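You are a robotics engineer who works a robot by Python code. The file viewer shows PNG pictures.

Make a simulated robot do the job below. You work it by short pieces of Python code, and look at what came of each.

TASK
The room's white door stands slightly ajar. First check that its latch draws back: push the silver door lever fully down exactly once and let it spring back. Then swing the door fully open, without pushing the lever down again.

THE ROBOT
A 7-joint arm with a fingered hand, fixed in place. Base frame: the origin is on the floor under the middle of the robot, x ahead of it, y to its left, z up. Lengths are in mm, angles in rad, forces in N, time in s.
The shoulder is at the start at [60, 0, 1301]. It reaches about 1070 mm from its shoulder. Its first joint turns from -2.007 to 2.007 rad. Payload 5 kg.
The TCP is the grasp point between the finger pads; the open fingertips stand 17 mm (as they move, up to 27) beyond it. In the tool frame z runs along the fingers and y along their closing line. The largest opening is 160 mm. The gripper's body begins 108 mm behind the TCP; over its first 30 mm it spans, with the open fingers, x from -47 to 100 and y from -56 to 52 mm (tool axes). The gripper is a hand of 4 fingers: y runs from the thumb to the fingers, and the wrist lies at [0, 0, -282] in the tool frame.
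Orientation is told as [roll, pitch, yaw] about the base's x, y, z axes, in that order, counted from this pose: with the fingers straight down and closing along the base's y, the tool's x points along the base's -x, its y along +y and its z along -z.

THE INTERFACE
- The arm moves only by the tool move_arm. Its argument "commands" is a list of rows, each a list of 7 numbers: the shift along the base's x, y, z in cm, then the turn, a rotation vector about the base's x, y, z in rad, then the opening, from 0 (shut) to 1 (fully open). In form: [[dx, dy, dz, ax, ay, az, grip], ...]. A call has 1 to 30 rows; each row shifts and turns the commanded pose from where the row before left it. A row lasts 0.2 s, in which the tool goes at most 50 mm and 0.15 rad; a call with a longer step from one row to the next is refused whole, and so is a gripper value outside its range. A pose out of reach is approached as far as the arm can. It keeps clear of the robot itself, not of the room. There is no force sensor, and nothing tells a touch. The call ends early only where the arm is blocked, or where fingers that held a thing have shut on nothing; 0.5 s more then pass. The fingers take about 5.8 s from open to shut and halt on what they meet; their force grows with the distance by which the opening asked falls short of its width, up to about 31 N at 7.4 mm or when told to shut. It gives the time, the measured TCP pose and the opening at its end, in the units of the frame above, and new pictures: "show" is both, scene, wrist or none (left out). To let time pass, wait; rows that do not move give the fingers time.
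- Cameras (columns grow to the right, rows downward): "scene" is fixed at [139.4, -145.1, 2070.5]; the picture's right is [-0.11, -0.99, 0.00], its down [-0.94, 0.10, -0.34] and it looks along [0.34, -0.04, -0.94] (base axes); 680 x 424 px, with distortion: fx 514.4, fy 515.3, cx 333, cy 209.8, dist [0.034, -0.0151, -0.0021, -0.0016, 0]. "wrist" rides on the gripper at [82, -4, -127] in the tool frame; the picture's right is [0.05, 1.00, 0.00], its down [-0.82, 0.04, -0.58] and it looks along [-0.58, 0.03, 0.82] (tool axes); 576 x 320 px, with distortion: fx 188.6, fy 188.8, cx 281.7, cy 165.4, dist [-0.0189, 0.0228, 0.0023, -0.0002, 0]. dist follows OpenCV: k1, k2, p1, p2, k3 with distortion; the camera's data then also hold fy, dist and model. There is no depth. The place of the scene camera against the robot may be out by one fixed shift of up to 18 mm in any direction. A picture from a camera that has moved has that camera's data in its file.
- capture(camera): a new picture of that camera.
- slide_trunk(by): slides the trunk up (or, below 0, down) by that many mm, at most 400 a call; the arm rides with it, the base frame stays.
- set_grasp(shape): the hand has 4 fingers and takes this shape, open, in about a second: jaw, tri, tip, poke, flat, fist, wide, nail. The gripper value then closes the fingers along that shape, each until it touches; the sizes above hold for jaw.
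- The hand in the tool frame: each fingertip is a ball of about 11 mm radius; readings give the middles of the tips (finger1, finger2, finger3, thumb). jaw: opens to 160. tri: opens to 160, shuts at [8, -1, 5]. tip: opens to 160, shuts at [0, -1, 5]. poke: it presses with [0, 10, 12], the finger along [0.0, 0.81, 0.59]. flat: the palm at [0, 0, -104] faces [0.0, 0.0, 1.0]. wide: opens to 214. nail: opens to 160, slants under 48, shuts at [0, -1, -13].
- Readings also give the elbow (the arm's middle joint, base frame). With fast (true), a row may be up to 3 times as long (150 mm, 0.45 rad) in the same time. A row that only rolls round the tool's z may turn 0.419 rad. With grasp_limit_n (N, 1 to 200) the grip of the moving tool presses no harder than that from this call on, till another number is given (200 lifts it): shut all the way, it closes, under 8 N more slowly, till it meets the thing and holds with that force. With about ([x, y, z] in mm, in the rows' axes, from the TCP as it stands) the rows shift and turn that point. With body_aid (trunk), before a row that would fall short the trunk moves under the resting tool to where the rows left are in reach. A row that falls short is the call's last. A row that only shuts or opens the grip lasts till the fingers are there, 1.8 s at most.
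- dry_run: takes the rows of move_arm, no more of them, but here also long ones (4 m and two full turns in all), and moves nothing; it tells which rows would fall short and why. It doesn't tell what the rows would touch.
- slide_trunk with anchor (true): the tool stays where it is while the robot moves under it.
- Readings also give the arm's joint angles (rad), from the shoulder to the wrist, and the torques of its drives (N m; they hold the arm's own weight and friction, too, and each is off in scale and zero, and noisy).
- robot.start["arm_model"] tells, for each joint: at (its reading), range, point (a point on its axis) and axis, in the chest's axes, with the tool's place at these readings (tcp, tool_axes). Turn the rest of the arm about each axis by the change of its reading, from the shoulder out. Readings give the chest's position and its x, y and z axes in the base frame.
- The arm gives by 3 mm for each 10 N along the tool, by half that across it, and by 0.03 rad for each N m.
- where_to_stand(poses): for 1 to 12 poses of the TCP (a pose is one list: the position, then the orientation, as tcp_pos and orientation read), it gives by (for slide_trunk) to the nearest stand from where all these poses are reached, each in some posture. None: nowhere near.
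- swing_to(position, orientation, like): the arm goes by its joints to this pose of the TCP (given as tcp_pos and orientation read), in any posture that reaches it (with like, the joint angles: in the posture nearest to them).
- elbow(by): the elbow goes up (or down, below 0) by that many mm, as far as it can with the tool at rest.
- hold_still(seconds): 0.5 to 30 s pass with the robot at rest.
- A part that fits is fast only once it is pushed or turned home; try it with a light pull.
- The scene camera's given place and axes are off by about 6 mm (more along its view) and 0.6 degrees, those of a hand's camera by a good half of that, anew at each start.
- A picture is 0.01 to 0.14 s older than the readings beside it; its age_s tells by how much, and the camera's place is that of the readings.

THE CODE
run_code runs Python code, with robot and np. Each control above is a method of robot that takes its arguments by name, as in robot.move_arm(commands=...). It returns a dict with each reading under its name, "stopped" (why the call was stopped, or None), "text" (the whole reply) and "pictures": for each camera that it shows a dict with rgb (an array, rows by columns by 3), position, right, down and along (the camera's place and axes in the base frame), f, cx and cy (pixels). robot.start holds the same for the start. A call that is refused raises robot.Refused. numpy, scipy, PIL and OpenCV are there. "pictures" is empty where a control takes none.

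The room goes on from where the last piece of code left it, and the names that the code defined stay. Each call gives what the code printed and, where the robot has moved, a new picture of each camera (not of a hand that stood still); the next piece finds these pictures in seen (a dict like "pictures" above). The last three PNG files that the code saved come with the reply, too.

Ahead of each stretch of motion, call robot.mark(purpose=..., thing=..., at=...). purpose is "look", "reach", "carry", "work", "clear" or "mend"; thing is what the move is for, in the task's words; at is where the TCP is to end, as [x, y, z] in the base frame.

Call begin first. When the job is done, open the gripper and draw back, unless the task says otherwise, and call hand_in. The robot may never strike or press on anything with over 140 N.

Request:
begin()

```text
The code runs in /workdir/runs/start0.
time: 0.0
tcp_pos: [119.2, -465.4, 1163.6]
orientation: [0.001, 0.001, 0.001]
grip_width: 160.0
shape: jaw
fingertips: [[30.5, 90.1, 7.0], [0.2, 90.2, 6.9], [-29.3, 89.6, 7.2], [-0.2, -91.9, 4.4]]
joint angles: [0.876, 0.325, -0.653, 1.99, -0.037, 1.059, 2.768]
joint torques: [-0.04, -12.68, -1.92, -11.0, 0.07, 0.01, 0.13]
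elbow: [138.7, -132.9, 1657.6]
trunk travel left (down, up): [-910.0, 80.0]
chest position: [0.6, 0.5, 1300.4]
chest axes: [[1.0, -0.0002, 0.0], [0.0002, 1.0, 0.0001], [0.0, -0.0001, 1.0]]
at 0 s; pictures: scene, wrist
```

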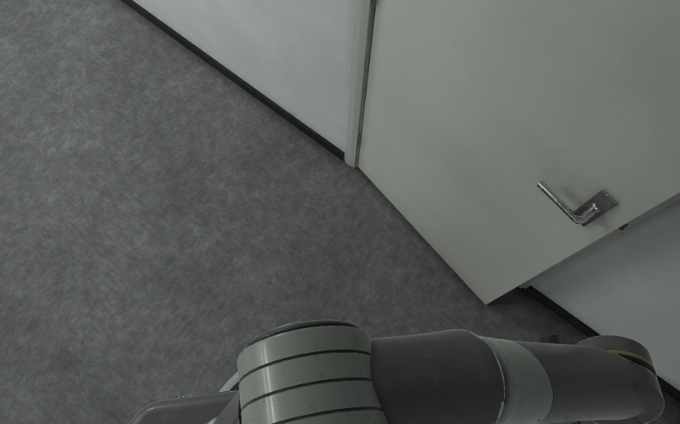

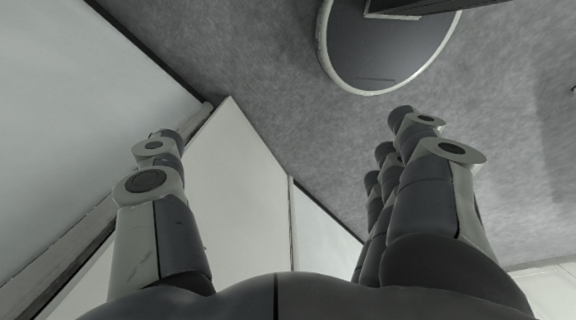

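```python
import numpy as np, cv2, json
from PIL import Image
s=robot.start
for k,v in s.items():
    if k not in('pictures',): print(k,':',v)
for c,p in s['pictures'].items():
    print(c,{k:v for k,v in p.items() if k!='rgb'})
im=s['pictures']['scene']['rgb']
Image.fromarray(im).resize((1700,1060),Image.LANCZOS).save('a.png')
Image.fromarray(im[160:260,520:660]).resize((1400,1000),Image.BICUBIC).save('b.png')
Image.fromarray(s['pictures']['wrist']['rgb']).resize((1728,960),Image.LANCZOS).save('c.png')
```

```text
stopped : None
text : time: 0.0
tcp_pos: [119.2, -465.4, 1163.6]
orientation: [0.001, 0.001, 0.001]
grip_width: 160.0
shape: jaw
fingertips: [[30.5, 90.1, 7.0], [0.2, 90.2, 6.9], [-29.3, 89.6, 7.2], [-0.2, -91.9, 4.4]]
joint angles: [0.876, 0.325, -0.653, 1.99, -0.037, 1.059, 2.768]
joint torques: [-0.04, -12.68, -1.92, -11.0, 0.07, 0.01, 0.13]
elbow: [138.7, -132.9, 1657.6]
trunk travel left (down, up): [-910.0, 80.0]
chest position: [0.6, 0.5, 1300.4]
chest axes: [[1.0, -0.0002, 0.0], [0.0002, 1.0, 0.0001], [0.0, -0.0001, 1.0]]
time : 0.0
tcp_pos : [119.2, -465.4, 1163.6]
orientation : [0.001, 0.001, 0.001]
grip_width : 160.0
shape : jaw
fingertips : [[30.5, 90.1, 7.0], [0.2, 90.2, 6.9], [-29.3, 89.6, 7.2], [-0.2, -91.9, 4.4]]
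joint angles : [0.876, 0.325, -0.653, 1.99, -0.037, 1.059, 2.768]
joint torques : [-0.04, -12.68, -1.92, -11.0, 0.07, 0.01, 0.13]
elbow : [138.7, -132.9, 1657.6]
trunk travel left (down, up) : [-910.0, 80.0]
chest position : [0.6, 0.5, 1300.4]
chest axes : [[1.0, -0.0002, 0.0], [0.0002, 1.0, 0.0001], [0.0, -0.0001, 1.0]]
arm_model : {'at': [0.8765, 0.32428, -0.6531, 1.9902, -0.0363, 1.05924, 2.76862], 'range': [[-1.95477, 1.95477], [-0.31416, 2.70526], [-2.56563, 2.56563], [0.03491, 2.56563], [-2.86234, 2.86234], [-2.86234, 2.86234], [-3.00197, 3.00197]], 'point': [[60.0, 0.1, -99.9], [60.0, 0.1, 0.1], [83.7, -28.3, 110.1], [139.4, -132.9, 356.8], [138.3, -255.9, 309.3], [119.7, -465.4, 144.4], [119.7, -465.4, 74.4]], 'axis': [[0.0, -0.0001, -1.0], [0.7685, 0.6398, 0.0], [0.2039, -0.2448, 0.9479], [0.9789, 0.0656, -0.1936], [-0.0695, -0.7838, -0.6171], [0.8063, -0.3159, -0.5001], [0.0, -0.0001, -1.0]], 'slides': [False, False, False, False, False, False, False], 'tcp': [119.7, -465.5, -137.4], 'tool_axes': [[-1.0, 0.0003, 0.0], [0.0003, 1.0, -0.0001], [0.0, -0.0001, -1.0]]}
scene {'position': array([ 139.4, -145.1, 2070.5]), 'right': array([-0.1075, -0.9942,  0.    ]), 'down': array([-0.936 ,  0.1012, -0.3372]), 'along': array([ 0.3352, -0.0363, -0.9414]), 'f': 514.4, 'cx': 333.0, 'cy': 209.8, 'fy': 515.3, 'dist': array([ 0.034 , -0.0151, -0.0021, -0.0016,  0.    ]), 'model': 'radial', 'age_s': 0.072}
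wrist {'position': array([  38.2, -471.1, 1291.8]), 'right': array([-0.0517,  0.9987, -0.001 ]), 'down': array([0.8147, 0.0427, 0.5782]), 'along': array([ 0.5776,  0.0291, -0.8158]), 'f': 188.6, 'cx': 281.7, 'cy': 165.4, 'fy': 188.8, 'dist': array([-0.0189,  0.0228,  0.0023, -0.0002,  0.    ]), 'model': 'radial', 'age_s': 0.04}
at 0 s; pictures: a.png, b.png, c.png
```

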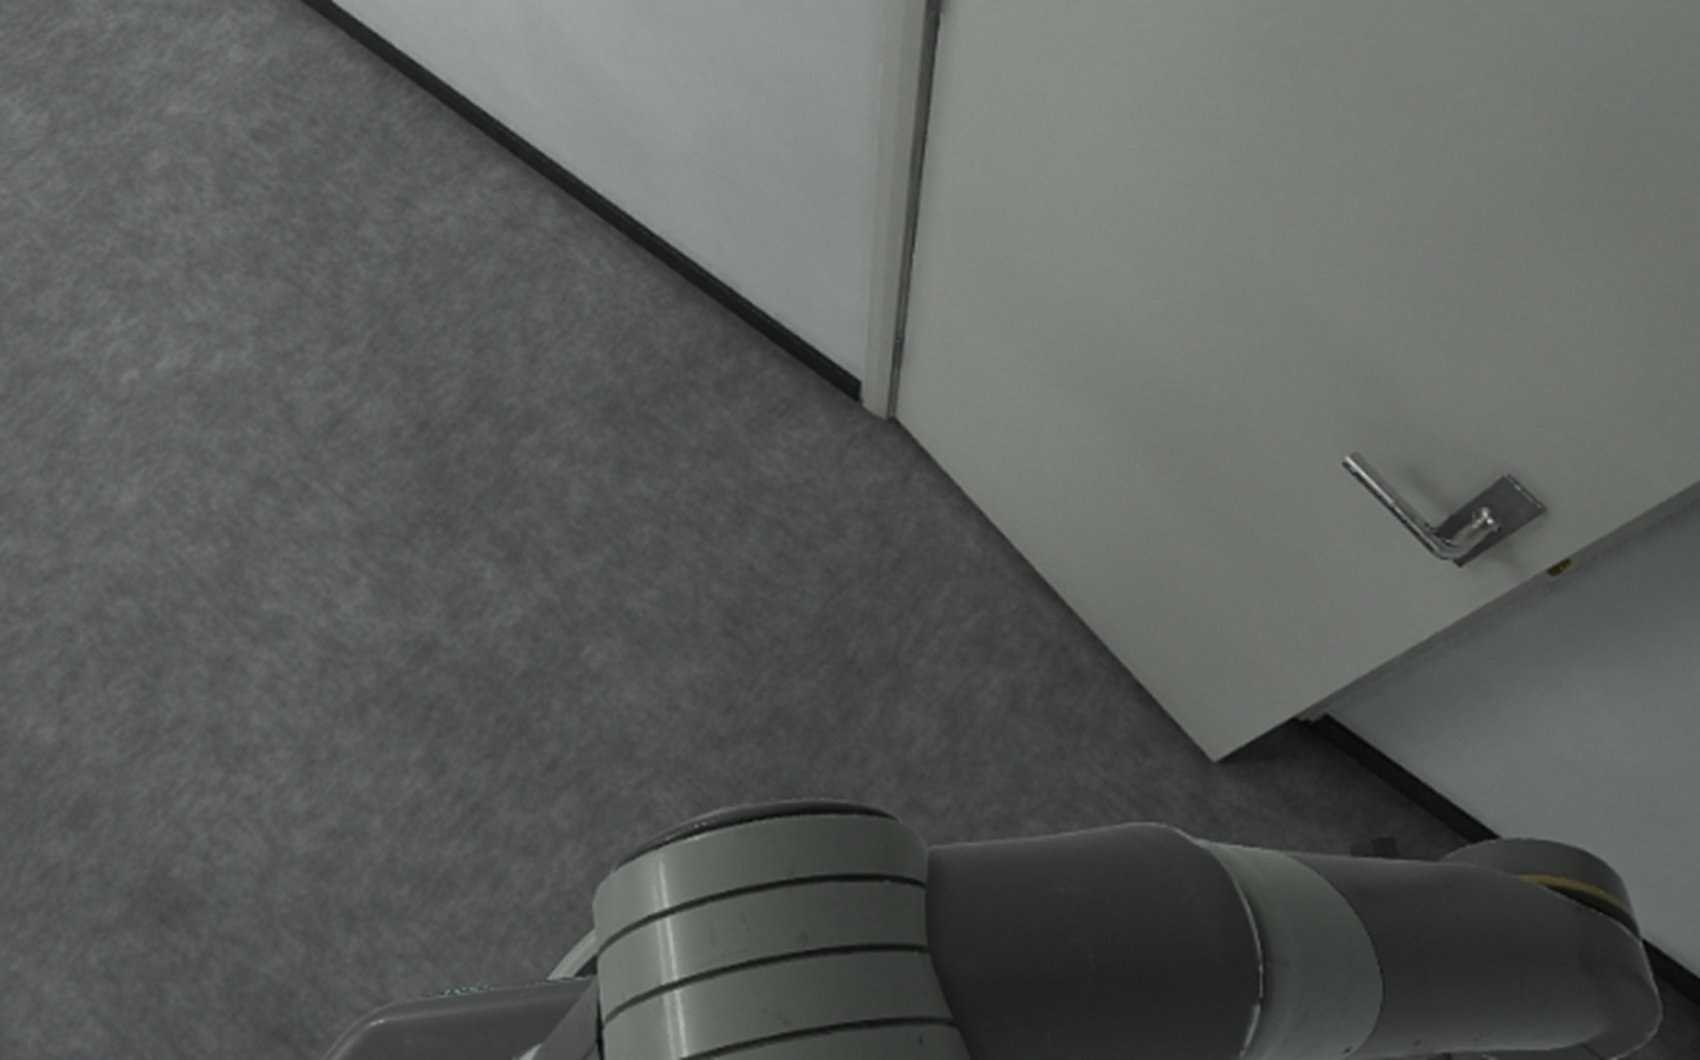

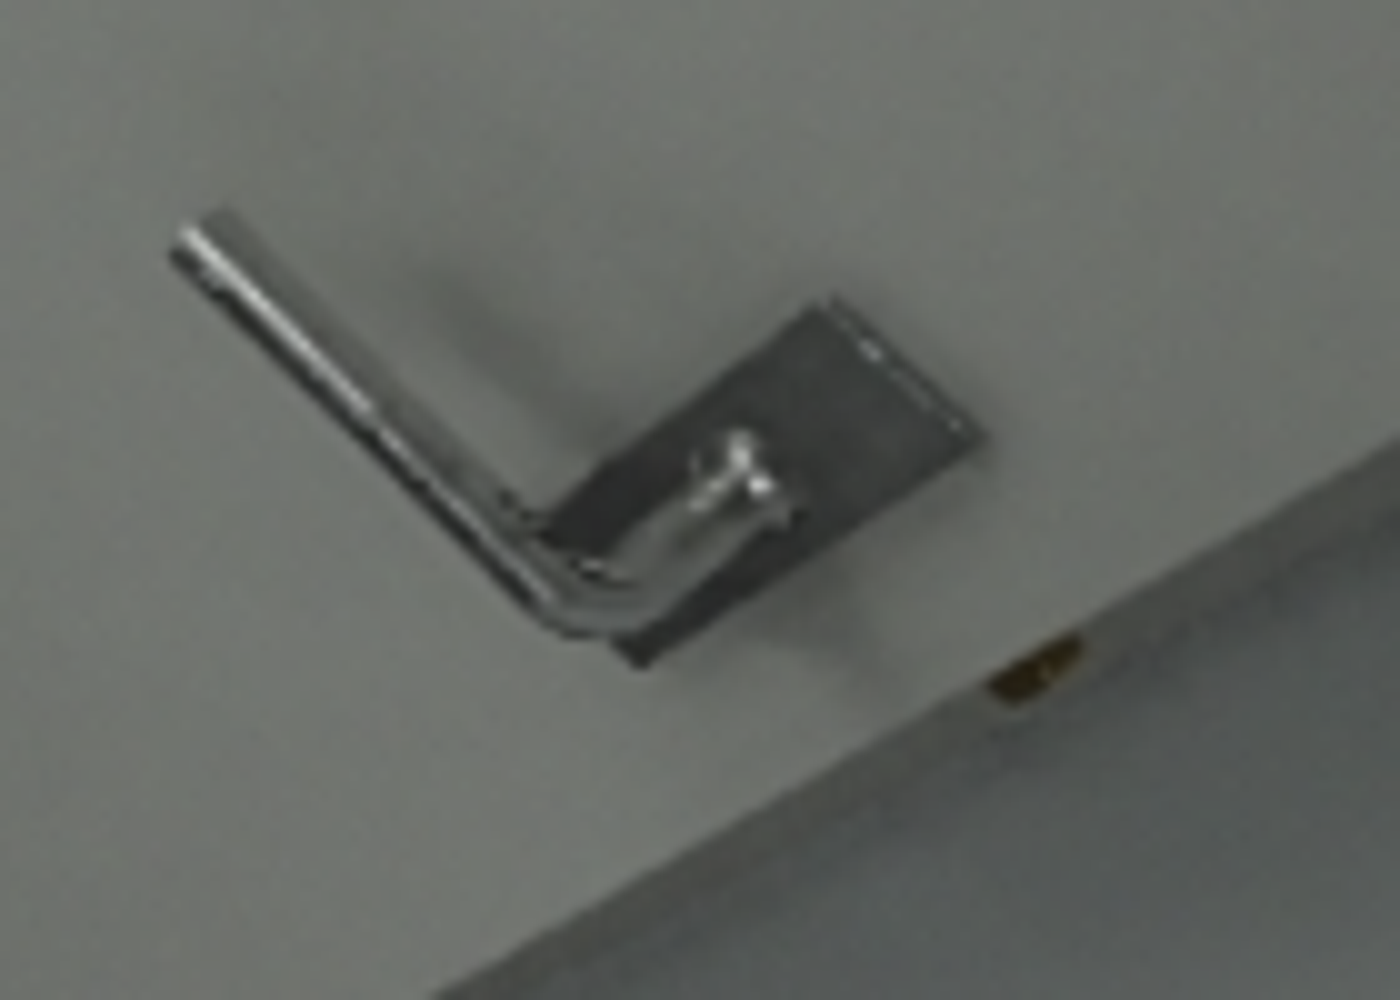

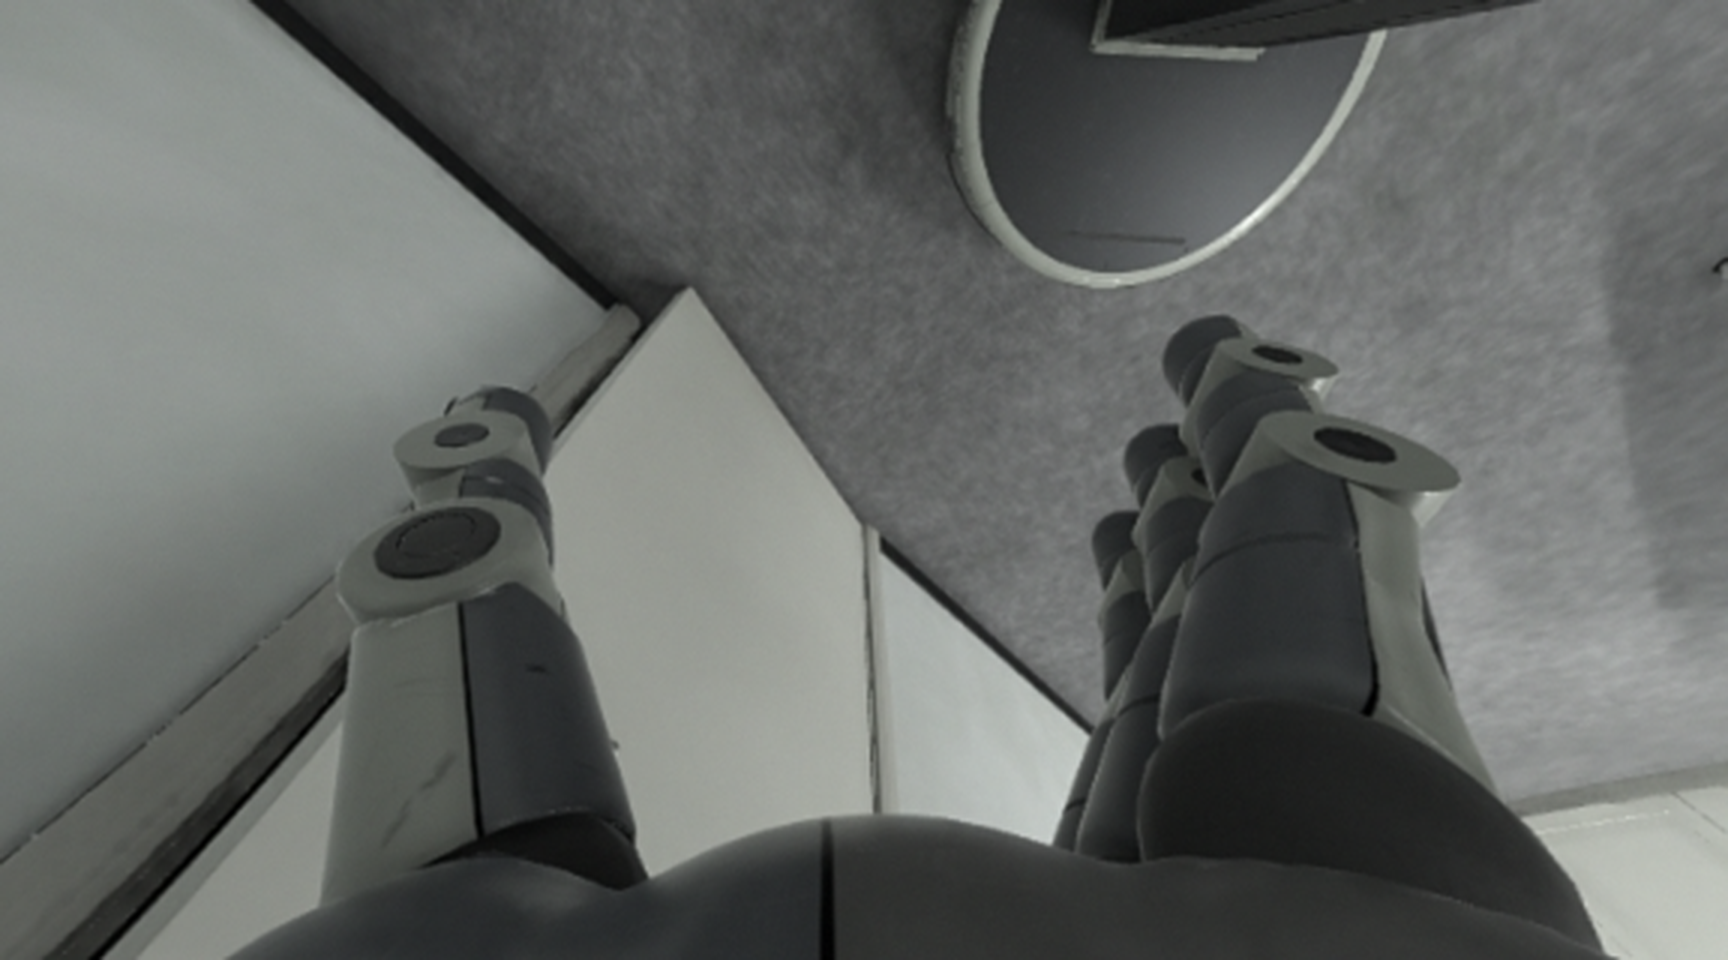

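```python
def ray(p,uv):
    K=np.array([[p['f'],0,p['cx']],[0,p['fy'],p['cy']],[0,0,1]])
    n=cv2.undistortPoints(np.array([[uv]],float),K,np.array(p['dist']))[0,0]
    d=n[0]*np.array(p['right'])+n[1]*np.array(p['down'])+np.array(p['along'])
    return np.array(p['position']),d/np.linalg.norm(d)
def proj(p,X):
    X=np.atleast_2d(X)-p['position']
    R=np.array([p['right'],p['down'],p['along']])
    K=np.array([[p['f'],0,p['cx']],[0,p['fy'],p['cy']],[0,0,1]])
    return cv2.projectPoints((X@R.T).astype(float),np.zeros(3),np.zeros(3),K,np.array(p['dist']))[0][:,0]
def onz(p,uv,z):
    o,d=ray(p,uv); return o+d*(z-o[2])/d[2]
def onplane(p,uv,P0,n):
    o,d=ray(p,uv); return o+d*((P0-o)@n)/(d@n)
def tri(*obs):
    A=np.zeros((3,3));b=np.zeros(3)
    for p,uv in obs:
        o,d=ray(p,uv);M=np.eye(3)-np.outer(d,d);A+=M;b+=M@o
    X=np.linalg.solve(A,b)
    return X,[np.round(proj(p,X)[0]-uv,1) for p,uv in obs]
np.set_printoptions(precision=2,suppress=True,linewidth=150)
S0=s['pictures']['scene'];W0=s['pictures']['wrist']
def sc(x,y): return ((x+.5)/2.5-.5,(y+.5)/2.5-.5)
def wc(x,y): return ((x+.5)/3-.5,(y+.5)/3-.5)
for n,uv in dict(hinge=sc(897,418),free=sc(1216,761),wall1=sc(860,402),wall2=sc(305,3),wall3=sc(1312,727),wall4=sc(1475,843),casing=sc(888,418),cas2=sc(865,406)).items():
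    print(n,onz(S0,uv,0),onz(S0,uv,8))
for n,uv in dict(hinge=wc(862,525),free=wc(690,287),wall1=wc(882,538),wall2=wc(1092,728),wall3=wc(618,303),wall4=wc(285,0)).items():
    print(n,onz(W0,uv,0),onz(W0,uv,8))
print(tri((S0,sc(1216,761)),(W0,wc(690,287))))
print(tri((S0,sc(897,418)),(W0,wc(862,525))))
def crop(p,x0,y0,x1,y1,k,name,gain=1):
    im=np.clip(p['rgb'][y0:y1,x0:x1].astype(float)*gain,0,255).astype(np.uint8)
    Image.fromarray(im).resize(((x1-x0)*k,(y1-y0)*k),Image.BICUBIC).save(name)
crop(S0,320,100,400,190,12,'a.png',1.6)
crop(S0,470,250,570,330,12,'b.png',2)
crop(S0,330,0,410,100,10,'c.png',1.6)
```

```text
hinge [1063.72 -358.18    0.  ] [1060.14 -357.35    8.  ]
free [ 412.08 -791.69    0.  ] [ 411.03 -789.19    8.  ]
wall1 [1101.44 -296.9     0.  ] [1097.72 -296.31    8.  ]
wall2 [2072.13  692.03    0.  ] [2064.66  688.79    8.  ]
wall3 [ 449.43 -956.59    0.  ] [ 448.23 -953.45    8.  ]
wall4 [  244.2  -1165.74     0.  ] [  243.79 -1161.8      8.  ]
casing [1065.42 -342.41    0.  ] [1061.85 -341.65    8.  ]
cas2 [1092.79 -304.8     0.  ] [1089.1  -304.18    8.  ]
hinge [1048.93 -373.89    0.  ] [1042.67 -374.49    8.  ]
free [ 398.62 -801.27    0.  ] [ 396.39 -799.23    8.  ]
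wall1 [1094.32 -311.7     0.  ] [1087.78 -312.69    8.  ]
wall2 [2011.96  600.31    0.  ] [1999.73  593.68    8.  ]
wall3 [ 442.01 -967.72    0.  ] [ 439.51 -964.64    8.  ]
wall4 [  -31.93 -1427.6      0.  ] [  -31.49 -1421.68     8.  ]
(array([ 426.27, -825.49, -102.1 ]), [array([ 0.5, -0.2]), array([ 0.3, -0.1])])
(array([1090.82, -366.9 ,  -56.41]), [array([ 0.6, -0.4]), array([ 0.3, -0.2])])
at 0 s; pictures: a.png, b.png, c.png
```

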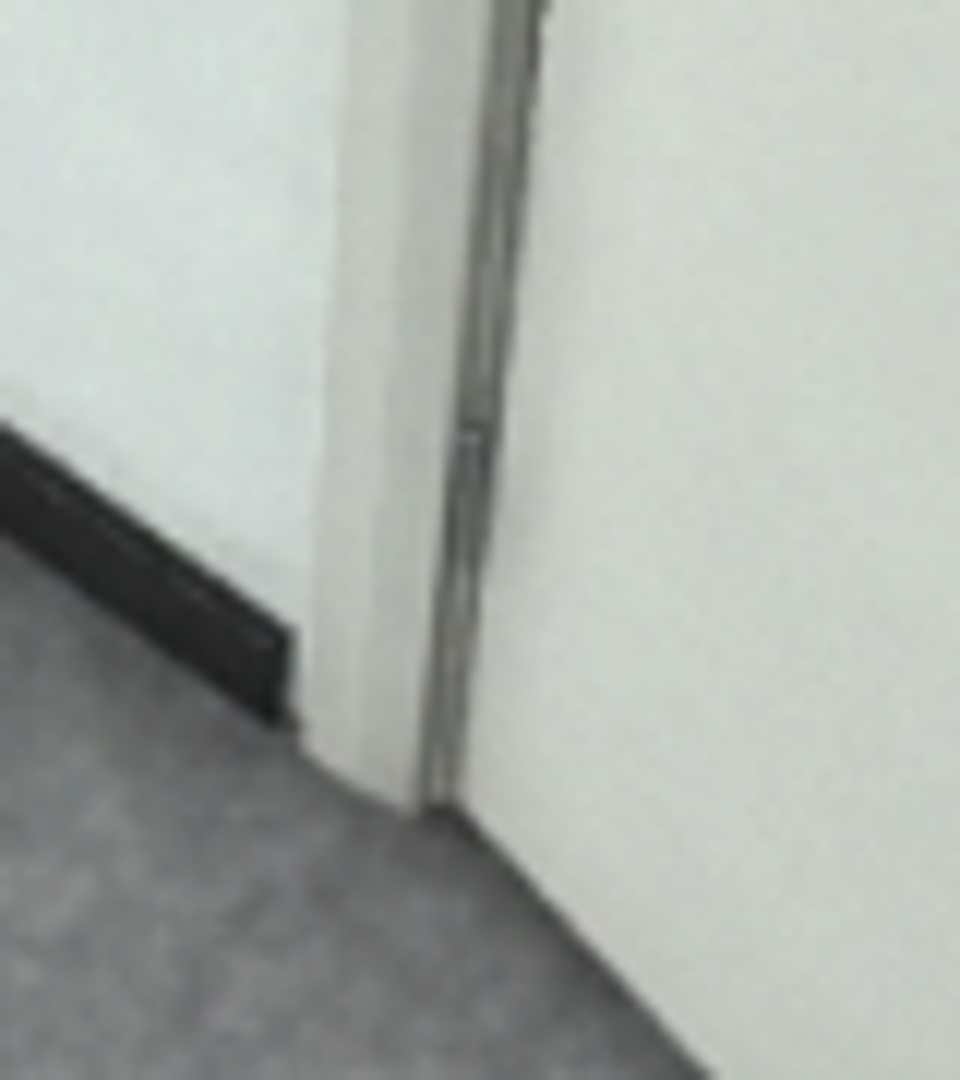

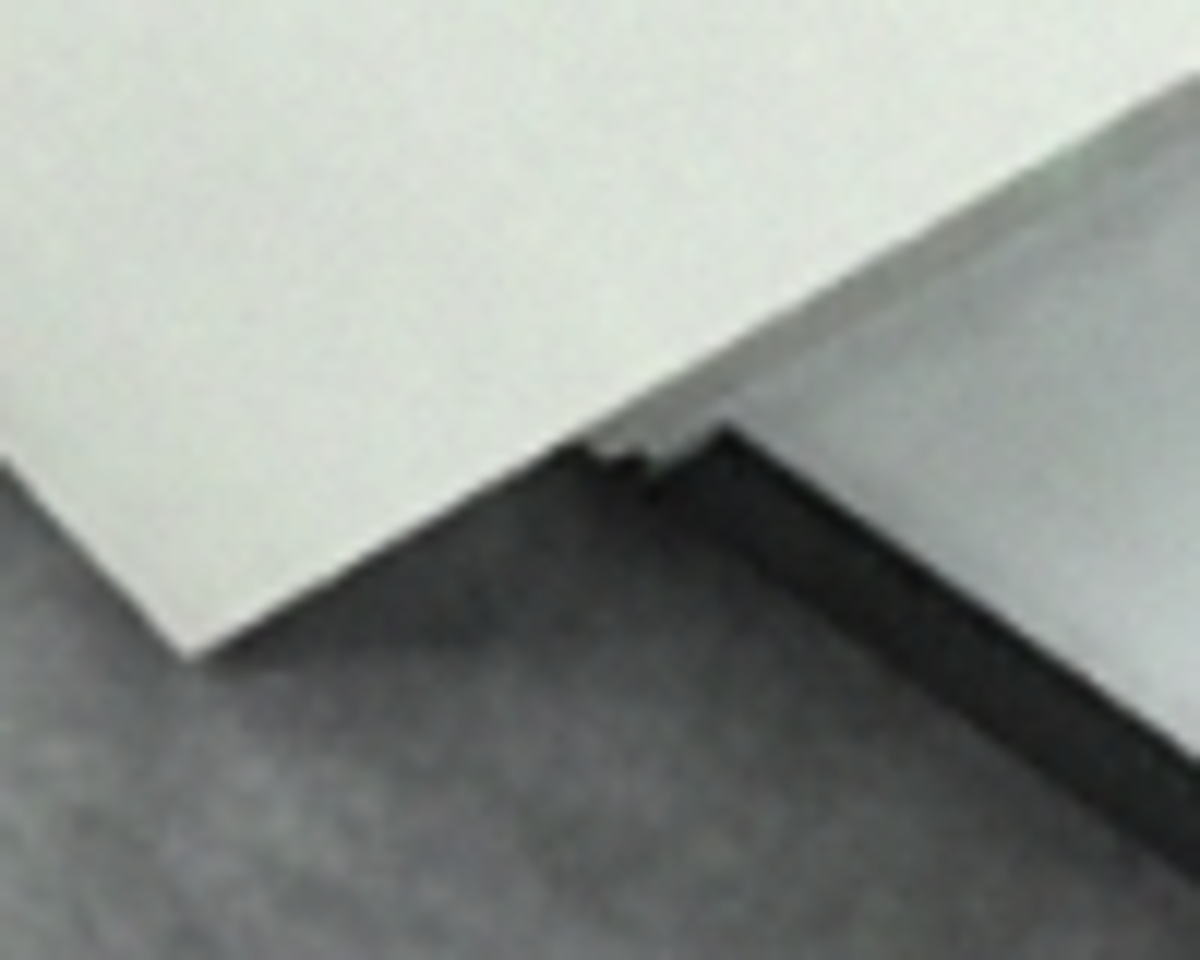

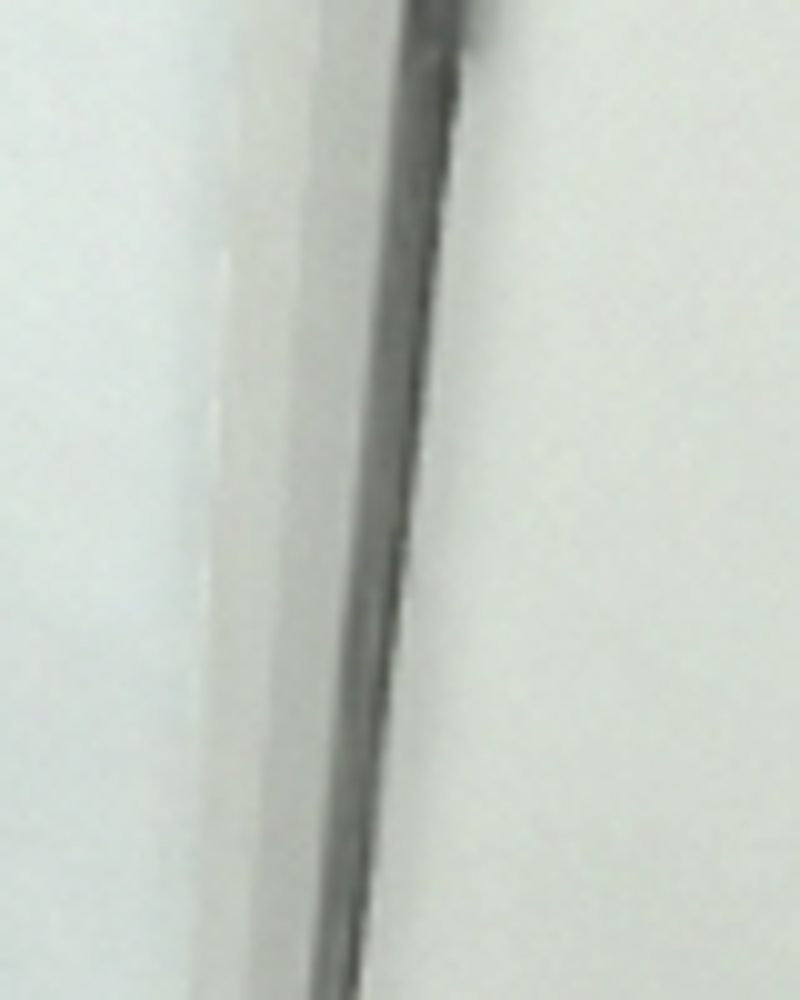

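```python
H=np.array([1060.1,-357.3,0]);F=np.array([411,-789.2,0])
u=(F-H)/np.linalg.norm(F-H); n=np.array([u[1],-u[0],0]); print(u,n,np.degrees(np.arctan2(u[1],u[0]))%360)
def bc(x,y): return (520+(x+.5)/10-.5,160+(y+.5)/10-.5)
def loc(X): return np.array([(X-H)@u,(X-H)@n,X[2]])
for nm,uv,offs in [('plateTL',bc(820,300),[0,6]),('plateTR',bc(980,440),[0,6]),('plateBR',bc(640,668),[0,6]),('neckbase',bc(745,485),[6,12]),('bend',bc(600,610),[45,50,55,60,65]),('tip',bc(200,235),[45,50,55,60,65]),('latch',bc(1040,672),[-10,-20])]:
    for o in offs:
        X=onplane(S0,uv,H+n*o,n); print(nm,o,X,loc(X))
print(proj(W0,onplane(S0,bc(200,235),H+n*55,n))*3)
print([onz(W0,wc(*q),z) for q in [(1105,288),(950,120),(1385,40)] for z in (0,100,200)])
crop(S0,530,170,630,235,14,'a.png',1.8)
```

```text
[-0.83 -0.55  0.  ] [-0.55  0.83  0.  ] 213.63911259338417
plateTL 0 [ 478.98 -743.97 1070.94] [ 698.01    0.   1070.94]
plateTL 6 [ 476.01 -738.74 1079.68] [ 697.58    6.   1079.68]
plateTR 0 [ 444.71 -766.77 1072.41] [ 739.17   -0.   1072.41]
plateTR 6 [ 442.04 -761.34 1081.13] [ 738.39    6.   1081.13]
plateBR 0 [ 444.54 -766.89  920.67] [739.38  -0.   920.67]
plateBR 6 [ 441.87 -761.45  930.72] [738.59   6.   930.72]
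neckbase 6 [ 458.26 -750.55 1013.11] [ 718.9     6.   1013.11]
neckbase 12 [ 455.45 -745.21 1022.43] [ 718.28   12.   1022.43]
bend 45 [ 436.86 -717.94 1001.9 ] [ 718.66   45.   1001.9 ]
bend 50 [ 434.54 -713.48 1010.23] [ 718.11   50.   1010.23]
bend 55 [ 432.22 -709.02 1018.55] [ 717.57   55.   1018.55]
bend 60 [ 429.9  -704.55 1026.88] [ 717.03   60.   1026.88]
bend 65 [ 427.59 -700.09 1035.2 ] [ 716.49   65.   1035.2 ]
tip 45 [ 533.33 -653.75 1000.64] [ 602.78   45.   1000.64]
tip 50 [ 530.26 -649.79 1008.98] [ 603.14   50.   1008.98]
tip 55 [ 527.19 -645.82 1017.32] [ 603.5    55.   1017.32]
tip 60 [ 524.12 -641.86 1025.65] [ 603.86   60.   1025.65]
tip 65 [ 521.05 -637.9  1033.99] [ 604.22   65.   1033.99]
latch -10 [ 410.19 -801.75 1011.89] [ 787.28  -10.   1011.89]
latch -20 [ 414.08 -811.17  996.7 ] [789.27 -20.   996.7 ]
[[620.23 758.65]]
[array([351.91, 121.12,   0.  ]), array([327.63,  75.27, 100.  ]), array([303.34,  29.43, 200.  ]), array([  60.46, -272.46,    0.  ]), array([  58.74, -287.84,  100.  ]), array([  57.01, -303.22,  200.  ]), array([-81.93, 468.64,   0.  ]), array([-72.63, 395.9 , 100.  ]), array([-63.33, 323.15, 200.  ])]
at 0 s; pictures: a.png
```

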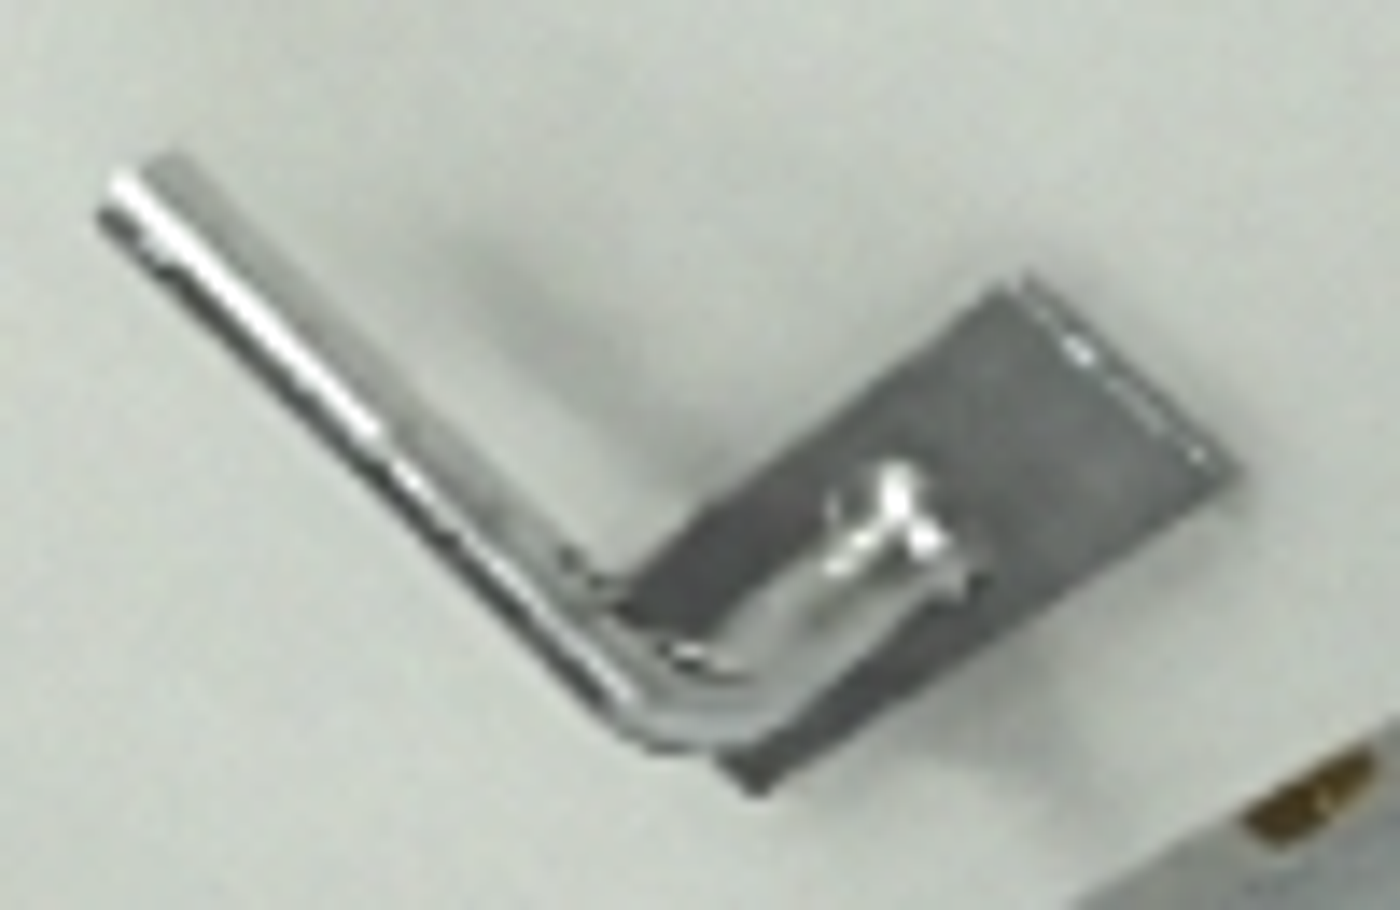

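```python
from scipy.spatial.transform import Rotation as Rot, Slerp
R0=np.diag([-1.,1,-1])
def ori2R(o): return Rot.from_euler('xyz',o).as_matrix()@R0
def R2ori(R): return Rot.from_matrix(R@R0).as_euler('xyz')
am=s['arm_model']
def fk(q,chest=np.array(s['chest position'])):
    R=np.eye(3);t=np.zeros(3);pts=[];axs=[]
    for i in range(7):
        p=np.array(am['point'][i]);a=np.array(am['axis'][i]);a=a/np.linalg.norm(a)
        pts.append(R@p+t+chest);axs.append(R@a)
        Ri=Rot.from_rotvec(a*(q[i]-am['at'][i])).as_matrix()
        t=t+R@(p-Ri@p);R=R@Ri
    return R@np.array(am['tcp'])+t+chest,R@np.array(am['tool_axes']).T,np.array(pts),np.array(axs)
def jac(q,chest=np.array(s['chest position'])):
    p,R,pts,axs=fk(q,chest)
    return np.vstack([np.cross(axs,p-pts).T/1000,axs.T])
def ik(q,P,Rt,chest=np.array(s['chest position'])):
    q=np.array(q,float);rg=np.array(am['range'])
    for _ in range(60):
        p,R,_,_=fk(q,chest);e=np.r_[(P-p)/1000,Rot.from_matrix(Rt@R.T).as_rotvec()]
        if np.linalg.norm(e)<1e-5:break
        J=jac(q,chest);q=np.clip(q+J.T@np.linalg.solve(J@J.T+1e-4*np.eye(6),e),rg[:,0],rg[:,1])
    return q,np.linalg.norm(e)
Rs=ori2R(s['orientation']);Ps=np.array(s['tcp_pos'])
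for nm,uv,x in [('f1 j2',wc(1355,443),42),('f1 j3',wc(1277,355),41),('th j2',wc(437,542),13),('th j3',wc(462,434),12)]:
    X=onplane(W0,uv,Ps+Rs[:,0]*x,Rs[:,0]);print(nm,Rs.T@(X-Ps))
print([onz(W0,wc(*q),230) for q in [(1095,50),(1260,55)]])
print(tri((S0,bc(200,235)),(W0,wc(615,745))))
def Rhand(wdeg):
    a=np.radians(wdeg);z=-np.array([np.cos(a),np.sin(a),0]);y=np.array([0,0,1.]);return np.c_[np.cross(y,z),y,z]
def rows_from(poses,P,R):
    rows=[]
    for p,r,g in poses:
        rows.append([*((p-P)/10),*Rot.from_matrix(r@R.T).as_rotvec(),g]);P,R=p,r
    return [[float(v) for v in r] for r in rows]
G=H+655*u+50*n+[0,0,1010]
Rg=Rhand(213.6-90+20)
Pp=G-Rg[:,2]*110
print(G,Pp)
N=22
sl=Slerp([0,1],Rot.from_matrix([Rs,Rg]))
poses=[(Ps+(Pp-Ps)*t,sl(t).as_matrix(),1-.6*t) for t in np.linspace(0,1,N+1)[1:]]
q=s['joint angles']
for p,r,g in poses:
    q,e=ik(q,p,r);pts=fk(q)[2];print(q,round(e,4),pts[3],pts[5])
print(robot.dry_run(commands=rows_from(poses,Ps,Rs)))
```

```text
f1 j2 [ 42.    74.19 -52.7 ]
f1 j3 [ 41.    88.56 -12.05]
th j2 [ 13.   -75.07 -50.98]
th j3 [ 12.   -92.8  -11.41]
[array([ -38.83, -107.87,  230.  ]), array([-41.88, 134.99, 230.  ])]
(array([ 533.9 , -656.51,  999.25]), [array([ 1. , -0.1]), array([ 0.7, -0.2])])
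[ 487.09 -678.52 1010.  ] [ 398.55 -613.24 1010.  ]
[ 0.93  0.37 -0.63  1.95  0.06  1.12  2.73] 0.0 [ 143.2  -150.4  1649.22] [ 110.55 -482.26 1437.43]
[ 0.99  0.42 -0.6   1.91  0.14  1.18  2.71] 0.0 [ 144.64 -167.63 1640.89] [ 101.08 -497.18 1427.45]
[ 1.04  0.46 -0.58  1.88  0.23  1.23  2.69] 0.0 [ 144.55 -184.25 1632.18] [  91.35 -510.27 1415.52]
[ 1.08  0.5  -0.56  1.85  0.31  1.28  2.68] 0.0 [ 143.24 -200.15 1623.14] [  81.67 -521.43 1401.68]
[ 1.13  0.54 -0.53  1.83  0.38  1.32  2.67] 0.0 [ 141.   -215.25 1613.82] [  72.31 -530.62 1386.04]
[ 1.17  0.58 -0.51  1.81  0.46  1.36  2.67] 0.0 [ 138.11 -229.54 1604.24] [  63.56 -537.8  1368.7 ]
[ 1.2   0.62 -0.48  1.8   0.54  1.39  2.67] 0.0 [ 134.8  -243.02 1594.39] [  55.69 -542.97 1349.8 ]
[ 1.24  0.66 -0.46  1.8   0.62  1.42  2.67] 0.0 [ 131.3  -255.71 1584.29] [  48.97 -546.14 1329.48]
[ 1.26  0.7  -0.43  1.79  0.7   1.45  2.68] 0.0 [ 127.82 -267.67 1573.89] [  43.64 -547.37 1307.92]
[ 1.29  0.73 -0.41  1.8   0.78  1.47  2.68] 0.0 [ 124.52 -278.95 1563.17] [  39.94 -546.71 1285.3 ]
[ 1.31  0.77 -0.38  1.8   0.86  1.5   2.68] 0.0 [ 121.54 -289.62 1552.07] [  38.08 -544.28 1261.84]
[ 1.33  0.81 -0.35  1.81  0.95  1.52  2.68] 0.0 [ 119.03 -299.71 1540.56] [  38.24 -540.17 1237.73]
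[ 1.35  0.85 -0.32  1.81  1.04  1.54  2.68] 0.0 [ 117.08 -309.28 1528.56] [  40.59 -534.55 1213.19]
[ 1.36  0.89 -0.29  1.82  1.13  1.56  2.68] 0.0 [ 115.8  -318.34 1516.05] [  45.25 -527.55 1188.47]
[ 1.37  0.92 -0.26  1.83  1.22  1.58  2.67] 0.0 [ 115.27 -326.89 1502.96] [  52.34 -519.36 1163.77]
[ 1.38  0.96 -0.22  1.84  1.32  1.6   2.67] 0.0 [ 115.59 -334.91 1489.27] [  61.92 -510.17 1139.33]
[ 1.39  1.01 -0.18  1.84  1.41  1.62  2.66] 0.0 [ 116.83 -342.36 1474.97] [  74.03 -500.19 1115.37]
[ 1.39  1.05 -0.14  1.85  1.5   1.65  2.65] 0.0 [ 119.05 -349.17 1460.09] [  88.69 -489.62 1092.11]
[ 1.39  1.09 -0.1   1.85  1.6   1.68  2.65] 0.0 [ 122.29 -355.26 1444.66] [ 105.86 -478.69 1069.77]
[ 1.38  1.13 -0.05  1.84  1.69  1.7   2.64] 0.0 [ 126.57 -360.54 1428.77] [ 125.49 -467.63 1048.52]
[ 1.38  1.18 -0.01  1.83  1.78  1.73  2.64] 0.0 [ 131.83 -364.93 1412.49] [ 147.48 -456.66 1028.57]
[1.37 1.22 0.04 1.81 1.88 1.76 2.64] 0.0 [ 138.   -368.36 1395.93] [ 171.73 -446.01 1010.07]
{'stopped': None, 'text': 'every row is in reach\nfingertips at the last pose, as now bent (base frame): [[423.0, -593.0, 1099.0], [405.0, -617.0, 1099.0], [387.0, -641.0, 1099.0], [402.0, -615.0, 917.0]]', 'every row is in reach': '', 'fingertips at the last pose, as now bent (base frame)': [[423.0, -593.0, 1099.0], [405.0, -617.0, 1099.0], [387.0, -641.0, 1099.0], [402.0, -615.0, 917.0]], 'pictures': {}}
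at 0 s; pictures: scene, wrist
```

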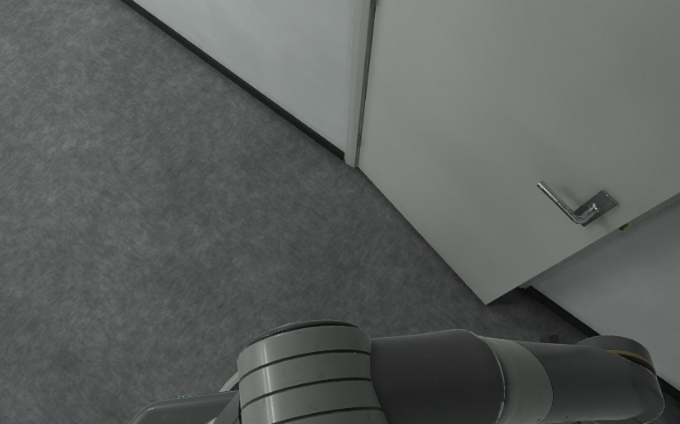

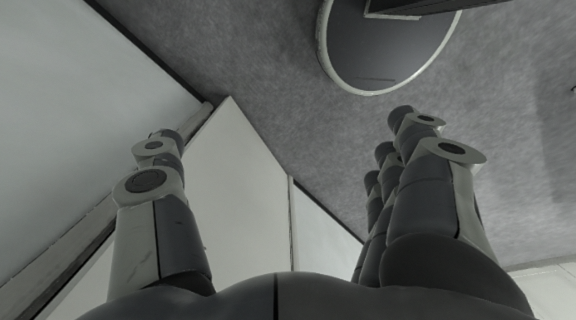

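```python
def un(a):
    a=np.radians(a);u=np.array([np.cos(a),np.sin(a),0]);return u,np.array([u[1],-u[0],0])
def clear(pts,a,H=H):
    u,n=un(a);out=[]
    for A,B in[(pts[1],pts[3]),(pts[3],pts[5])]:
        d=[]
        for t in np.linspace(0,1,15):
            X=A+(B-A)*t-H;ss,nn=X@u,X@n
            d.append(np.hypot(max(ss-780,0),max(nn,-40-nn,0)))
        out.append(round(min(d)))
    return out
def sim(off0,offfun,flip=False,dz=0):
    ch=np.array(s['chest position'])+[0,0,dz]
    Fl=np.diag([-1,-1,1.]) if flip else np.eye(3)
    Rg=Rhand(213.6-90+off0)@Fl;Pp=G-Rg[:,2]*110
    sl=Slerp([0,1],Rot.from_matrix([Rs,Rg]));q=s['joint angles']
    for t in np.linspace(0,1,23)[1:]: q,e=ik(q,Ps+(Pp-Ps)*t,sl(t).as_matrix(),ch)
    for t in np.linspace(0,1,6)[1:]: q,e=ik(q,Pp+(G-Pp)*t,Rg,ch)
    print('grasp',q,e)
    piv=H+719*u+50*n+[0,0,1010];q2=q
    for a in np.radians(np.arange(5,51,5)):
        r=Rot.from_rotvec(n*a).as_matrix();q2,e=ik(q2,piv+r@(G-piv),r@Rg,ch)
    print('press',q2,round(e,4),piv+r@(G-piv))
    for i,a in enumerate(np.arange(213.6,120,-2.5)):
        uu,nn=un(a);P=H+655*uu+50*nn+[0,0,1010]
        q,e=ik(q,P,Rhand(a-90+offfun(a))@Fl,ch);pts=fk(q,ch)[2]
        if i%3==0:print(round(225.3-a),round(offfun(a)),q,round(e,4),pts[3].round(),pts[5].round(),clear(pts,a))
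sim(20,lambda a:np.interp(a,[120,135,165,214],[70,55,20,20]))
sim(0,lambda a:np.interp(a,[120,135,170,214],[70,50,0,0]))
sim(0,lambda a:np.interp(a,[120,135,170,214],[70,50,0,0]),True)
```

```text
grasp [1.26 1.3  0.08 1.51 2.07 1.49 2.84] 2.3621451350806483e-06
press [ 1.08  1.24 -0.13  1.57  2.36  1.22  2.22] 0.0 [ 468.05 -691.18  960.97]
12 20 [1.26 1.3  0.08 1.51 2.07 1.49 2.84] 0.0 [ 179. -364. 1368.] [ 260. -511. 1010.] [482, 315]
19 20 [1.26 1.22 0.12 1.85 2.15 1.75 2.53] 0.0 [ 181. -357. 1396.] [ 247. -405. 1010.] [388, 315]
27 20 [1.2  1.21 0.17 2.1  2.18 2.09 2.24] 0.0 [ 202. -348. 1399.] [ 248. -299. 1010.] [284, 284]
34 20 [1.03 1.26 0.2  2.26 2.18 2.55 1.95] 0.0 [ 262. -322. 1384.] [ 262. -193. 1010.] [189, 189]
42 20 [0.66 1.28 0.2  2.33 2.47 2.86 1.95] 0.0 [ 367. -228. 1372.] [ 290.  -90. 1010.] [173, 173]
49 20 [0.42 1.31 0.33 2.28 2.86 2.86 2.02] 0.0551 [ 415. -146. 1364.] [ 332.    8. 1010.] [167, 167]
57 20 [0.2  1.34 0.47 2.13 2.86 2.86 1.82] 0.4109 [ 441.  -58. 1356.] [ 377.  120. 1009.] [166, 171]
64 25 [-0.11  1.34  0.49  1.94  2.86  2.86  1.63] 0.6953 [ 441.   60. 1355.] [ 397.  236. 1004.] [144, 194]
72 33 [-0.39  1.36  0.41  1.71  2.86  2.86  1.41] 0.8482 [ 412.  161. 1347.] [409. 331. 991.] [135, 179]
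79 42 [ 0.61  2.71 -2.57  0.03  2.86  2.86 -3.  ] 2.414 [ 207. -128.  964.] [ 335. -201.  598.] [252, 235]
87 51 [ 1.95 -0.31  2.57  0.03  2.86 -0.66 -3.  ] 1.859 [ 137.  133. 1658.] [ 162.  232. 2040.] [311, 303]
94 59 [ 1.95 -0.31  2.57  0.03  2.86 -0.74 -3.  ] 1.8729 [ 137.  133. 1658.] [ 162.  232. 2040.] [387, 356]
102 66 [ 1.95 -0.31  2.57  0.03  2.86 -0.73 -3.  ] 1.8938 [ 137.  133. 1658.] [ 162.  232. 2040.] [478, 435]
grasp [1.27 1.3  0.3  1.62 2.49 1.52 2.46] 1.7328449053534797e-06
press [1.08 1.39 0.01 1.51 2.58 1.58 1.81] 0.0 [ 468.05 -691.18  960.97]
12 0 [1.27 1.3  0.3  1.62 2.49 1.52 2.46] 0.0 [ 185. -362. 1368.] [ 331. -443. 1010.] [481, 332]
19 0 [1.2  1.25 0.29 1.88 2.55 1.87 2.27] 0.0 [ 207. -349. 1387.] [ 326. -347. 1010.] [383, 332]
27 0 [1.07 1.24 0.29 2.05 2.62 2.23 2.12] 0.0 [ 254. -325. 1390.] [ 333. -252. 1010.] [288, 288]
34 0 [0.87 1.26 0.32 2.15 2.75 2.54 2.02] 0.0 [ 314. -282. 1383.] [ 353. -158. 1010.] [217, 217]
42 0 [0.69 1.3  0.41 2.15 2.86 2.83 1.88] 0.0 [ 365. -232. 1369.] [ 386.  -67. 1010.] [169, 169]
49 0 [0.45 1.33 0.49 2.06 2.86 2.86 1.75] 0.3442 [ 414. -150. 1359.] [ 427.   33. 1009.] [162, 162]
57 2 [0.07 1.34 0.48 1.89 2.86 2.86 1.58] 0.7626 [ 446.   -7. 1354.] [ 451.  169. 1001.] [199, 222]
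64 13 [-0.38  1.37  0.35  1.72  2.86  2.86  1.4 ] 1.083 [ 414.  158. 1340.] [412. 304. 974.] [202, 278]
72 23 [ 1.95 -0.31  2.57  0.03  2.86  0.31 -3.  ] 2.1308 [ 137.  133. 1658.] [ 162.  232. 2040.] [266, 266]
79 34 [ 1.95 -0.31  2.57  0.03  2.86 -0.26 -3.  ] 1.8932 [ 137.  133. 1658.] [ 162.  232. 2040.] [268, 268]
87 45 [ 1.95 -0.31  2.57  0.03  2.86 -0.48 -3.  ] 1.8876 [ 137.  133. 1658.] [ 162.  232. 2040.] [311, 303]
94 55 [ 1.95 -0.31  2.57  0.03  2.86 -0.62 -3.  ] 1.8898 [ 137.  133. 1658.] [ 162.  232. 2040.] [387, 356]
102 65 [ 1.95 -0.31  2.57  0.03  2.86 -0.69 -3.  ] 1.899 [ 137.  133. 1658.] [ 162.  232. 2040.] [478, 435]
grasp [ 1.56  1.44  0.65  1.62 -0.   -1.4   3.  ] 2.4725638395042134e-06
press [ 1.36  1.44  0.36  1.51  0.12 -1.51  2.43] 0.0 [ 468.05 -691.18  960.97]
12 0 [ 1.56  1.44  0.65  1.62 -0.   -1.41  3.  ] 0.0 [  90. -387. 1318.] [ 331. -443. 1010.] [514, 332]
19 0 [ 1.65  1.51  0.76  1.88  0.2  -1.75  2.91] 0.0 [  56. -388. 1295.] [ 326. -347. 1010.] [436, 332]
27 0 [ 1.73  1.69  0.87  2.05  0.34 -2.14  2.86] 0.0 [  30. -380. 1228.] [ 333. -252. 1010.] [368, 322]
34 0 [ 1.78  2.    0.96  2.15  0.4  -2.54  2.82] 0.0 [  20. -341. 1118.] [ 353. -158. 1010.] [321, 278]
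42 0 [ 1.79  2.37  1.02  2.15  0.32 -2.86  2.77] 0.0 [  38. -255. 1008.] [ 386.  -67. 1010.] [287, 249]
49 0 [ 1.74  2.71  1.1   2.06 -0.06 -2.86  2.56] 0.0359 [  71. -150.  942.] [ 427.    7. 1007.] [261, 226]
57 2 [ 1.21  2.71  1.58  1.94 -0.3  -2.86  2.5 ] 0.3239 [ 155. -139.  950.] [ 497.   33. 1049.] [154, 121]
64 13 [ 0.05  2.71  2.57  1.91 -0.41 -2.86  2.5 ] 0.4865 [255.  12. 964.] [ 518.  208. 1183.] [135, 135]
72 23 [-1.43  2.65 -1.92  1.62 -1.3  -2.2   2.14] 0.0 [125. 187. 965.] [ 510.  260. 1010.] [283, 238]
79 34 [-1.3   2.49 -2.02  1.37 -1.39 -2.21  2.25] 0.0 [ 161.  230. 1003.] [ 543.  331. 1010.] [285, 212]
87 45 [-1.14  2.31 -2.07  1.03 -1.46 -2.26  2.42] 0.0 [ 217.  259. 1055.] [ 585.  395. 1010.] [266, 184]
94 55 [-0.77  1.99 -1.9   0.22 -1.48 -2.64  3.  ] 0.0367 [ 344.  225. 1156.] [ 635.  448. 1011.] [175, 120]
102 65 [ 1.95 -0.31  2.57  0.03  2.86 -2.86 -3.  ] 1.985 [ 137.  133. 1658.] [ 162.  232. 2040.] [478, 435]
at 0 s; pictures: none, as the robot has not moved
```

```python
def Rh(wdeg,pitch=0):
    R=Rhand(wdeg);return R@Rot.from_rotvec([np.radians(pitch),0,0]).as_matrix()
print(Rh(140,30))
def dr(offfun,pitch=0,aend=125):
    Rg=Rh(213.6-90+offfun(213.6),pitch);Pp=G-Rg[:,2]*110
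    sl=Slerp([0,1],Rot.from_matrix([Rs,Rg]))
    poses=[(Ps+(Pp-Ps)*t,sl(t).as_matrix(),1) for t in(.33,.66,1)]+[(G,Rg,1)]
    As=np.arange(210.3,aend,-5)
    for a in As:
        uu,nn=un(a);poses.append((H+655*uu+50*nn+[0,0,1010],Rh(a-90+offfun(a),pitch),1))
    r=robot.dry_run(commands=rows_from(poses,Ps,Rs));print(r['text'],'\n')
print({i+5:round(225.3-a) for i,a in enumerate(np.arange(210.3,125,-5))})
dr(lambda a:np.interp(a,[120,135,165,214],[70,55,20,20]))
dr(lambda a:np.interp(a,[120,135,190,214],[70,55,15,15]))
dr(lambda a:np.interp(a,[120,135,190,214],[70,55,15,15]),25)
dr(lambda a:45)
```

```text
[[ 0.64  0.38  0.66]
 [ 0.77 -0.32 -0.56]
 [ 0.    0.87 -0.5 ]]
{5: 15, 6: 20, 7: 25, 8: 30, 9: 35, 10: 40, 11: 45, 12: 50, 13: 55, 14: 60, 15: 65, 16: 70, 17: 75, 18: 80, 19: 85, 20: 90, 21: 95, 22: 100}
would fall short: row 12, 13, 14, 15, 16, 17, 18, 19, 20, 21, 22 (row 12: joint 5, 6 at its end (1 is at the shoulder); short by 21.0 mm and 0.035 rad; the last pose is in reach with the trunk moved by -250.0 mm; with body_aid the robot looks for a place from which the rows are in reach)
fingertips at the last pose, as now bent (base frame): [[754.0, 204.0, 1100.0], [724.0, 199.0, 1100.0], [695.0, 194.0, 1100.0], [724.0, 202.0, 918.0]] 

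would fall short: row 12, 13, 14, 15, 16, 17, 18, 19, 20, 21, 22 (row 12: joint 5, 6 at its end (1 is at the shoulder); short by 5.0 mm and 0.0 rad; the last pose is in reach with the trunk moved by -250.0 mm; with body_aid the robot looks for a place from which the rows are in reach)
fingertips at the last pose, as now bent (base frame): [[754.0, 204.0, 1100.0], [724.0, 199.0, 1100.0], [695.0, 194.0, 1100.0], [724.0, 202.0, 918.0]] 

would fall short: row 3, 4, 5, 6, 7, 8, 9, 10, 11, 12, 13, 14, 15, 16, 17, 18, 19, 20, 21, 22 (row 3: joint 7 at its end (1 is at the shoulder); short by 96.0 mm and 0.681 rad; the last pose is in reach with the trunk moved by -50.0 mm; with body_aid the robot looks for a place from which the rows are in reach)
fingertips at the last pose, as now bent (base frame): [[760.0, 167.0, 1088.0], [731.0, 162.0, 1088.0], [701.0, 157.0, 1088.0], [717.0, 241.0, 925.0]] 

would fall short: row 4, 5, 13, 14, 15, 16, 17, 18, 19, 20, 21, 22 (row 4: joint 7 at its end (1 is at the shoulder); short by 101.0 mm and 0.0 rad; no clear posture reaches the last pose from here; with body_aid the robot looks for a place from which the rows are in reach)
fingertips at the last pose, as now bent (base frame): [[751.0, 194.0, 1100.0], [722.0, 199.0, 1100.0], [692.0, 204.0, 1100.0], [722.0, 202.0, 918.0]]
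at 0 s; pictures: scene, wrist
```

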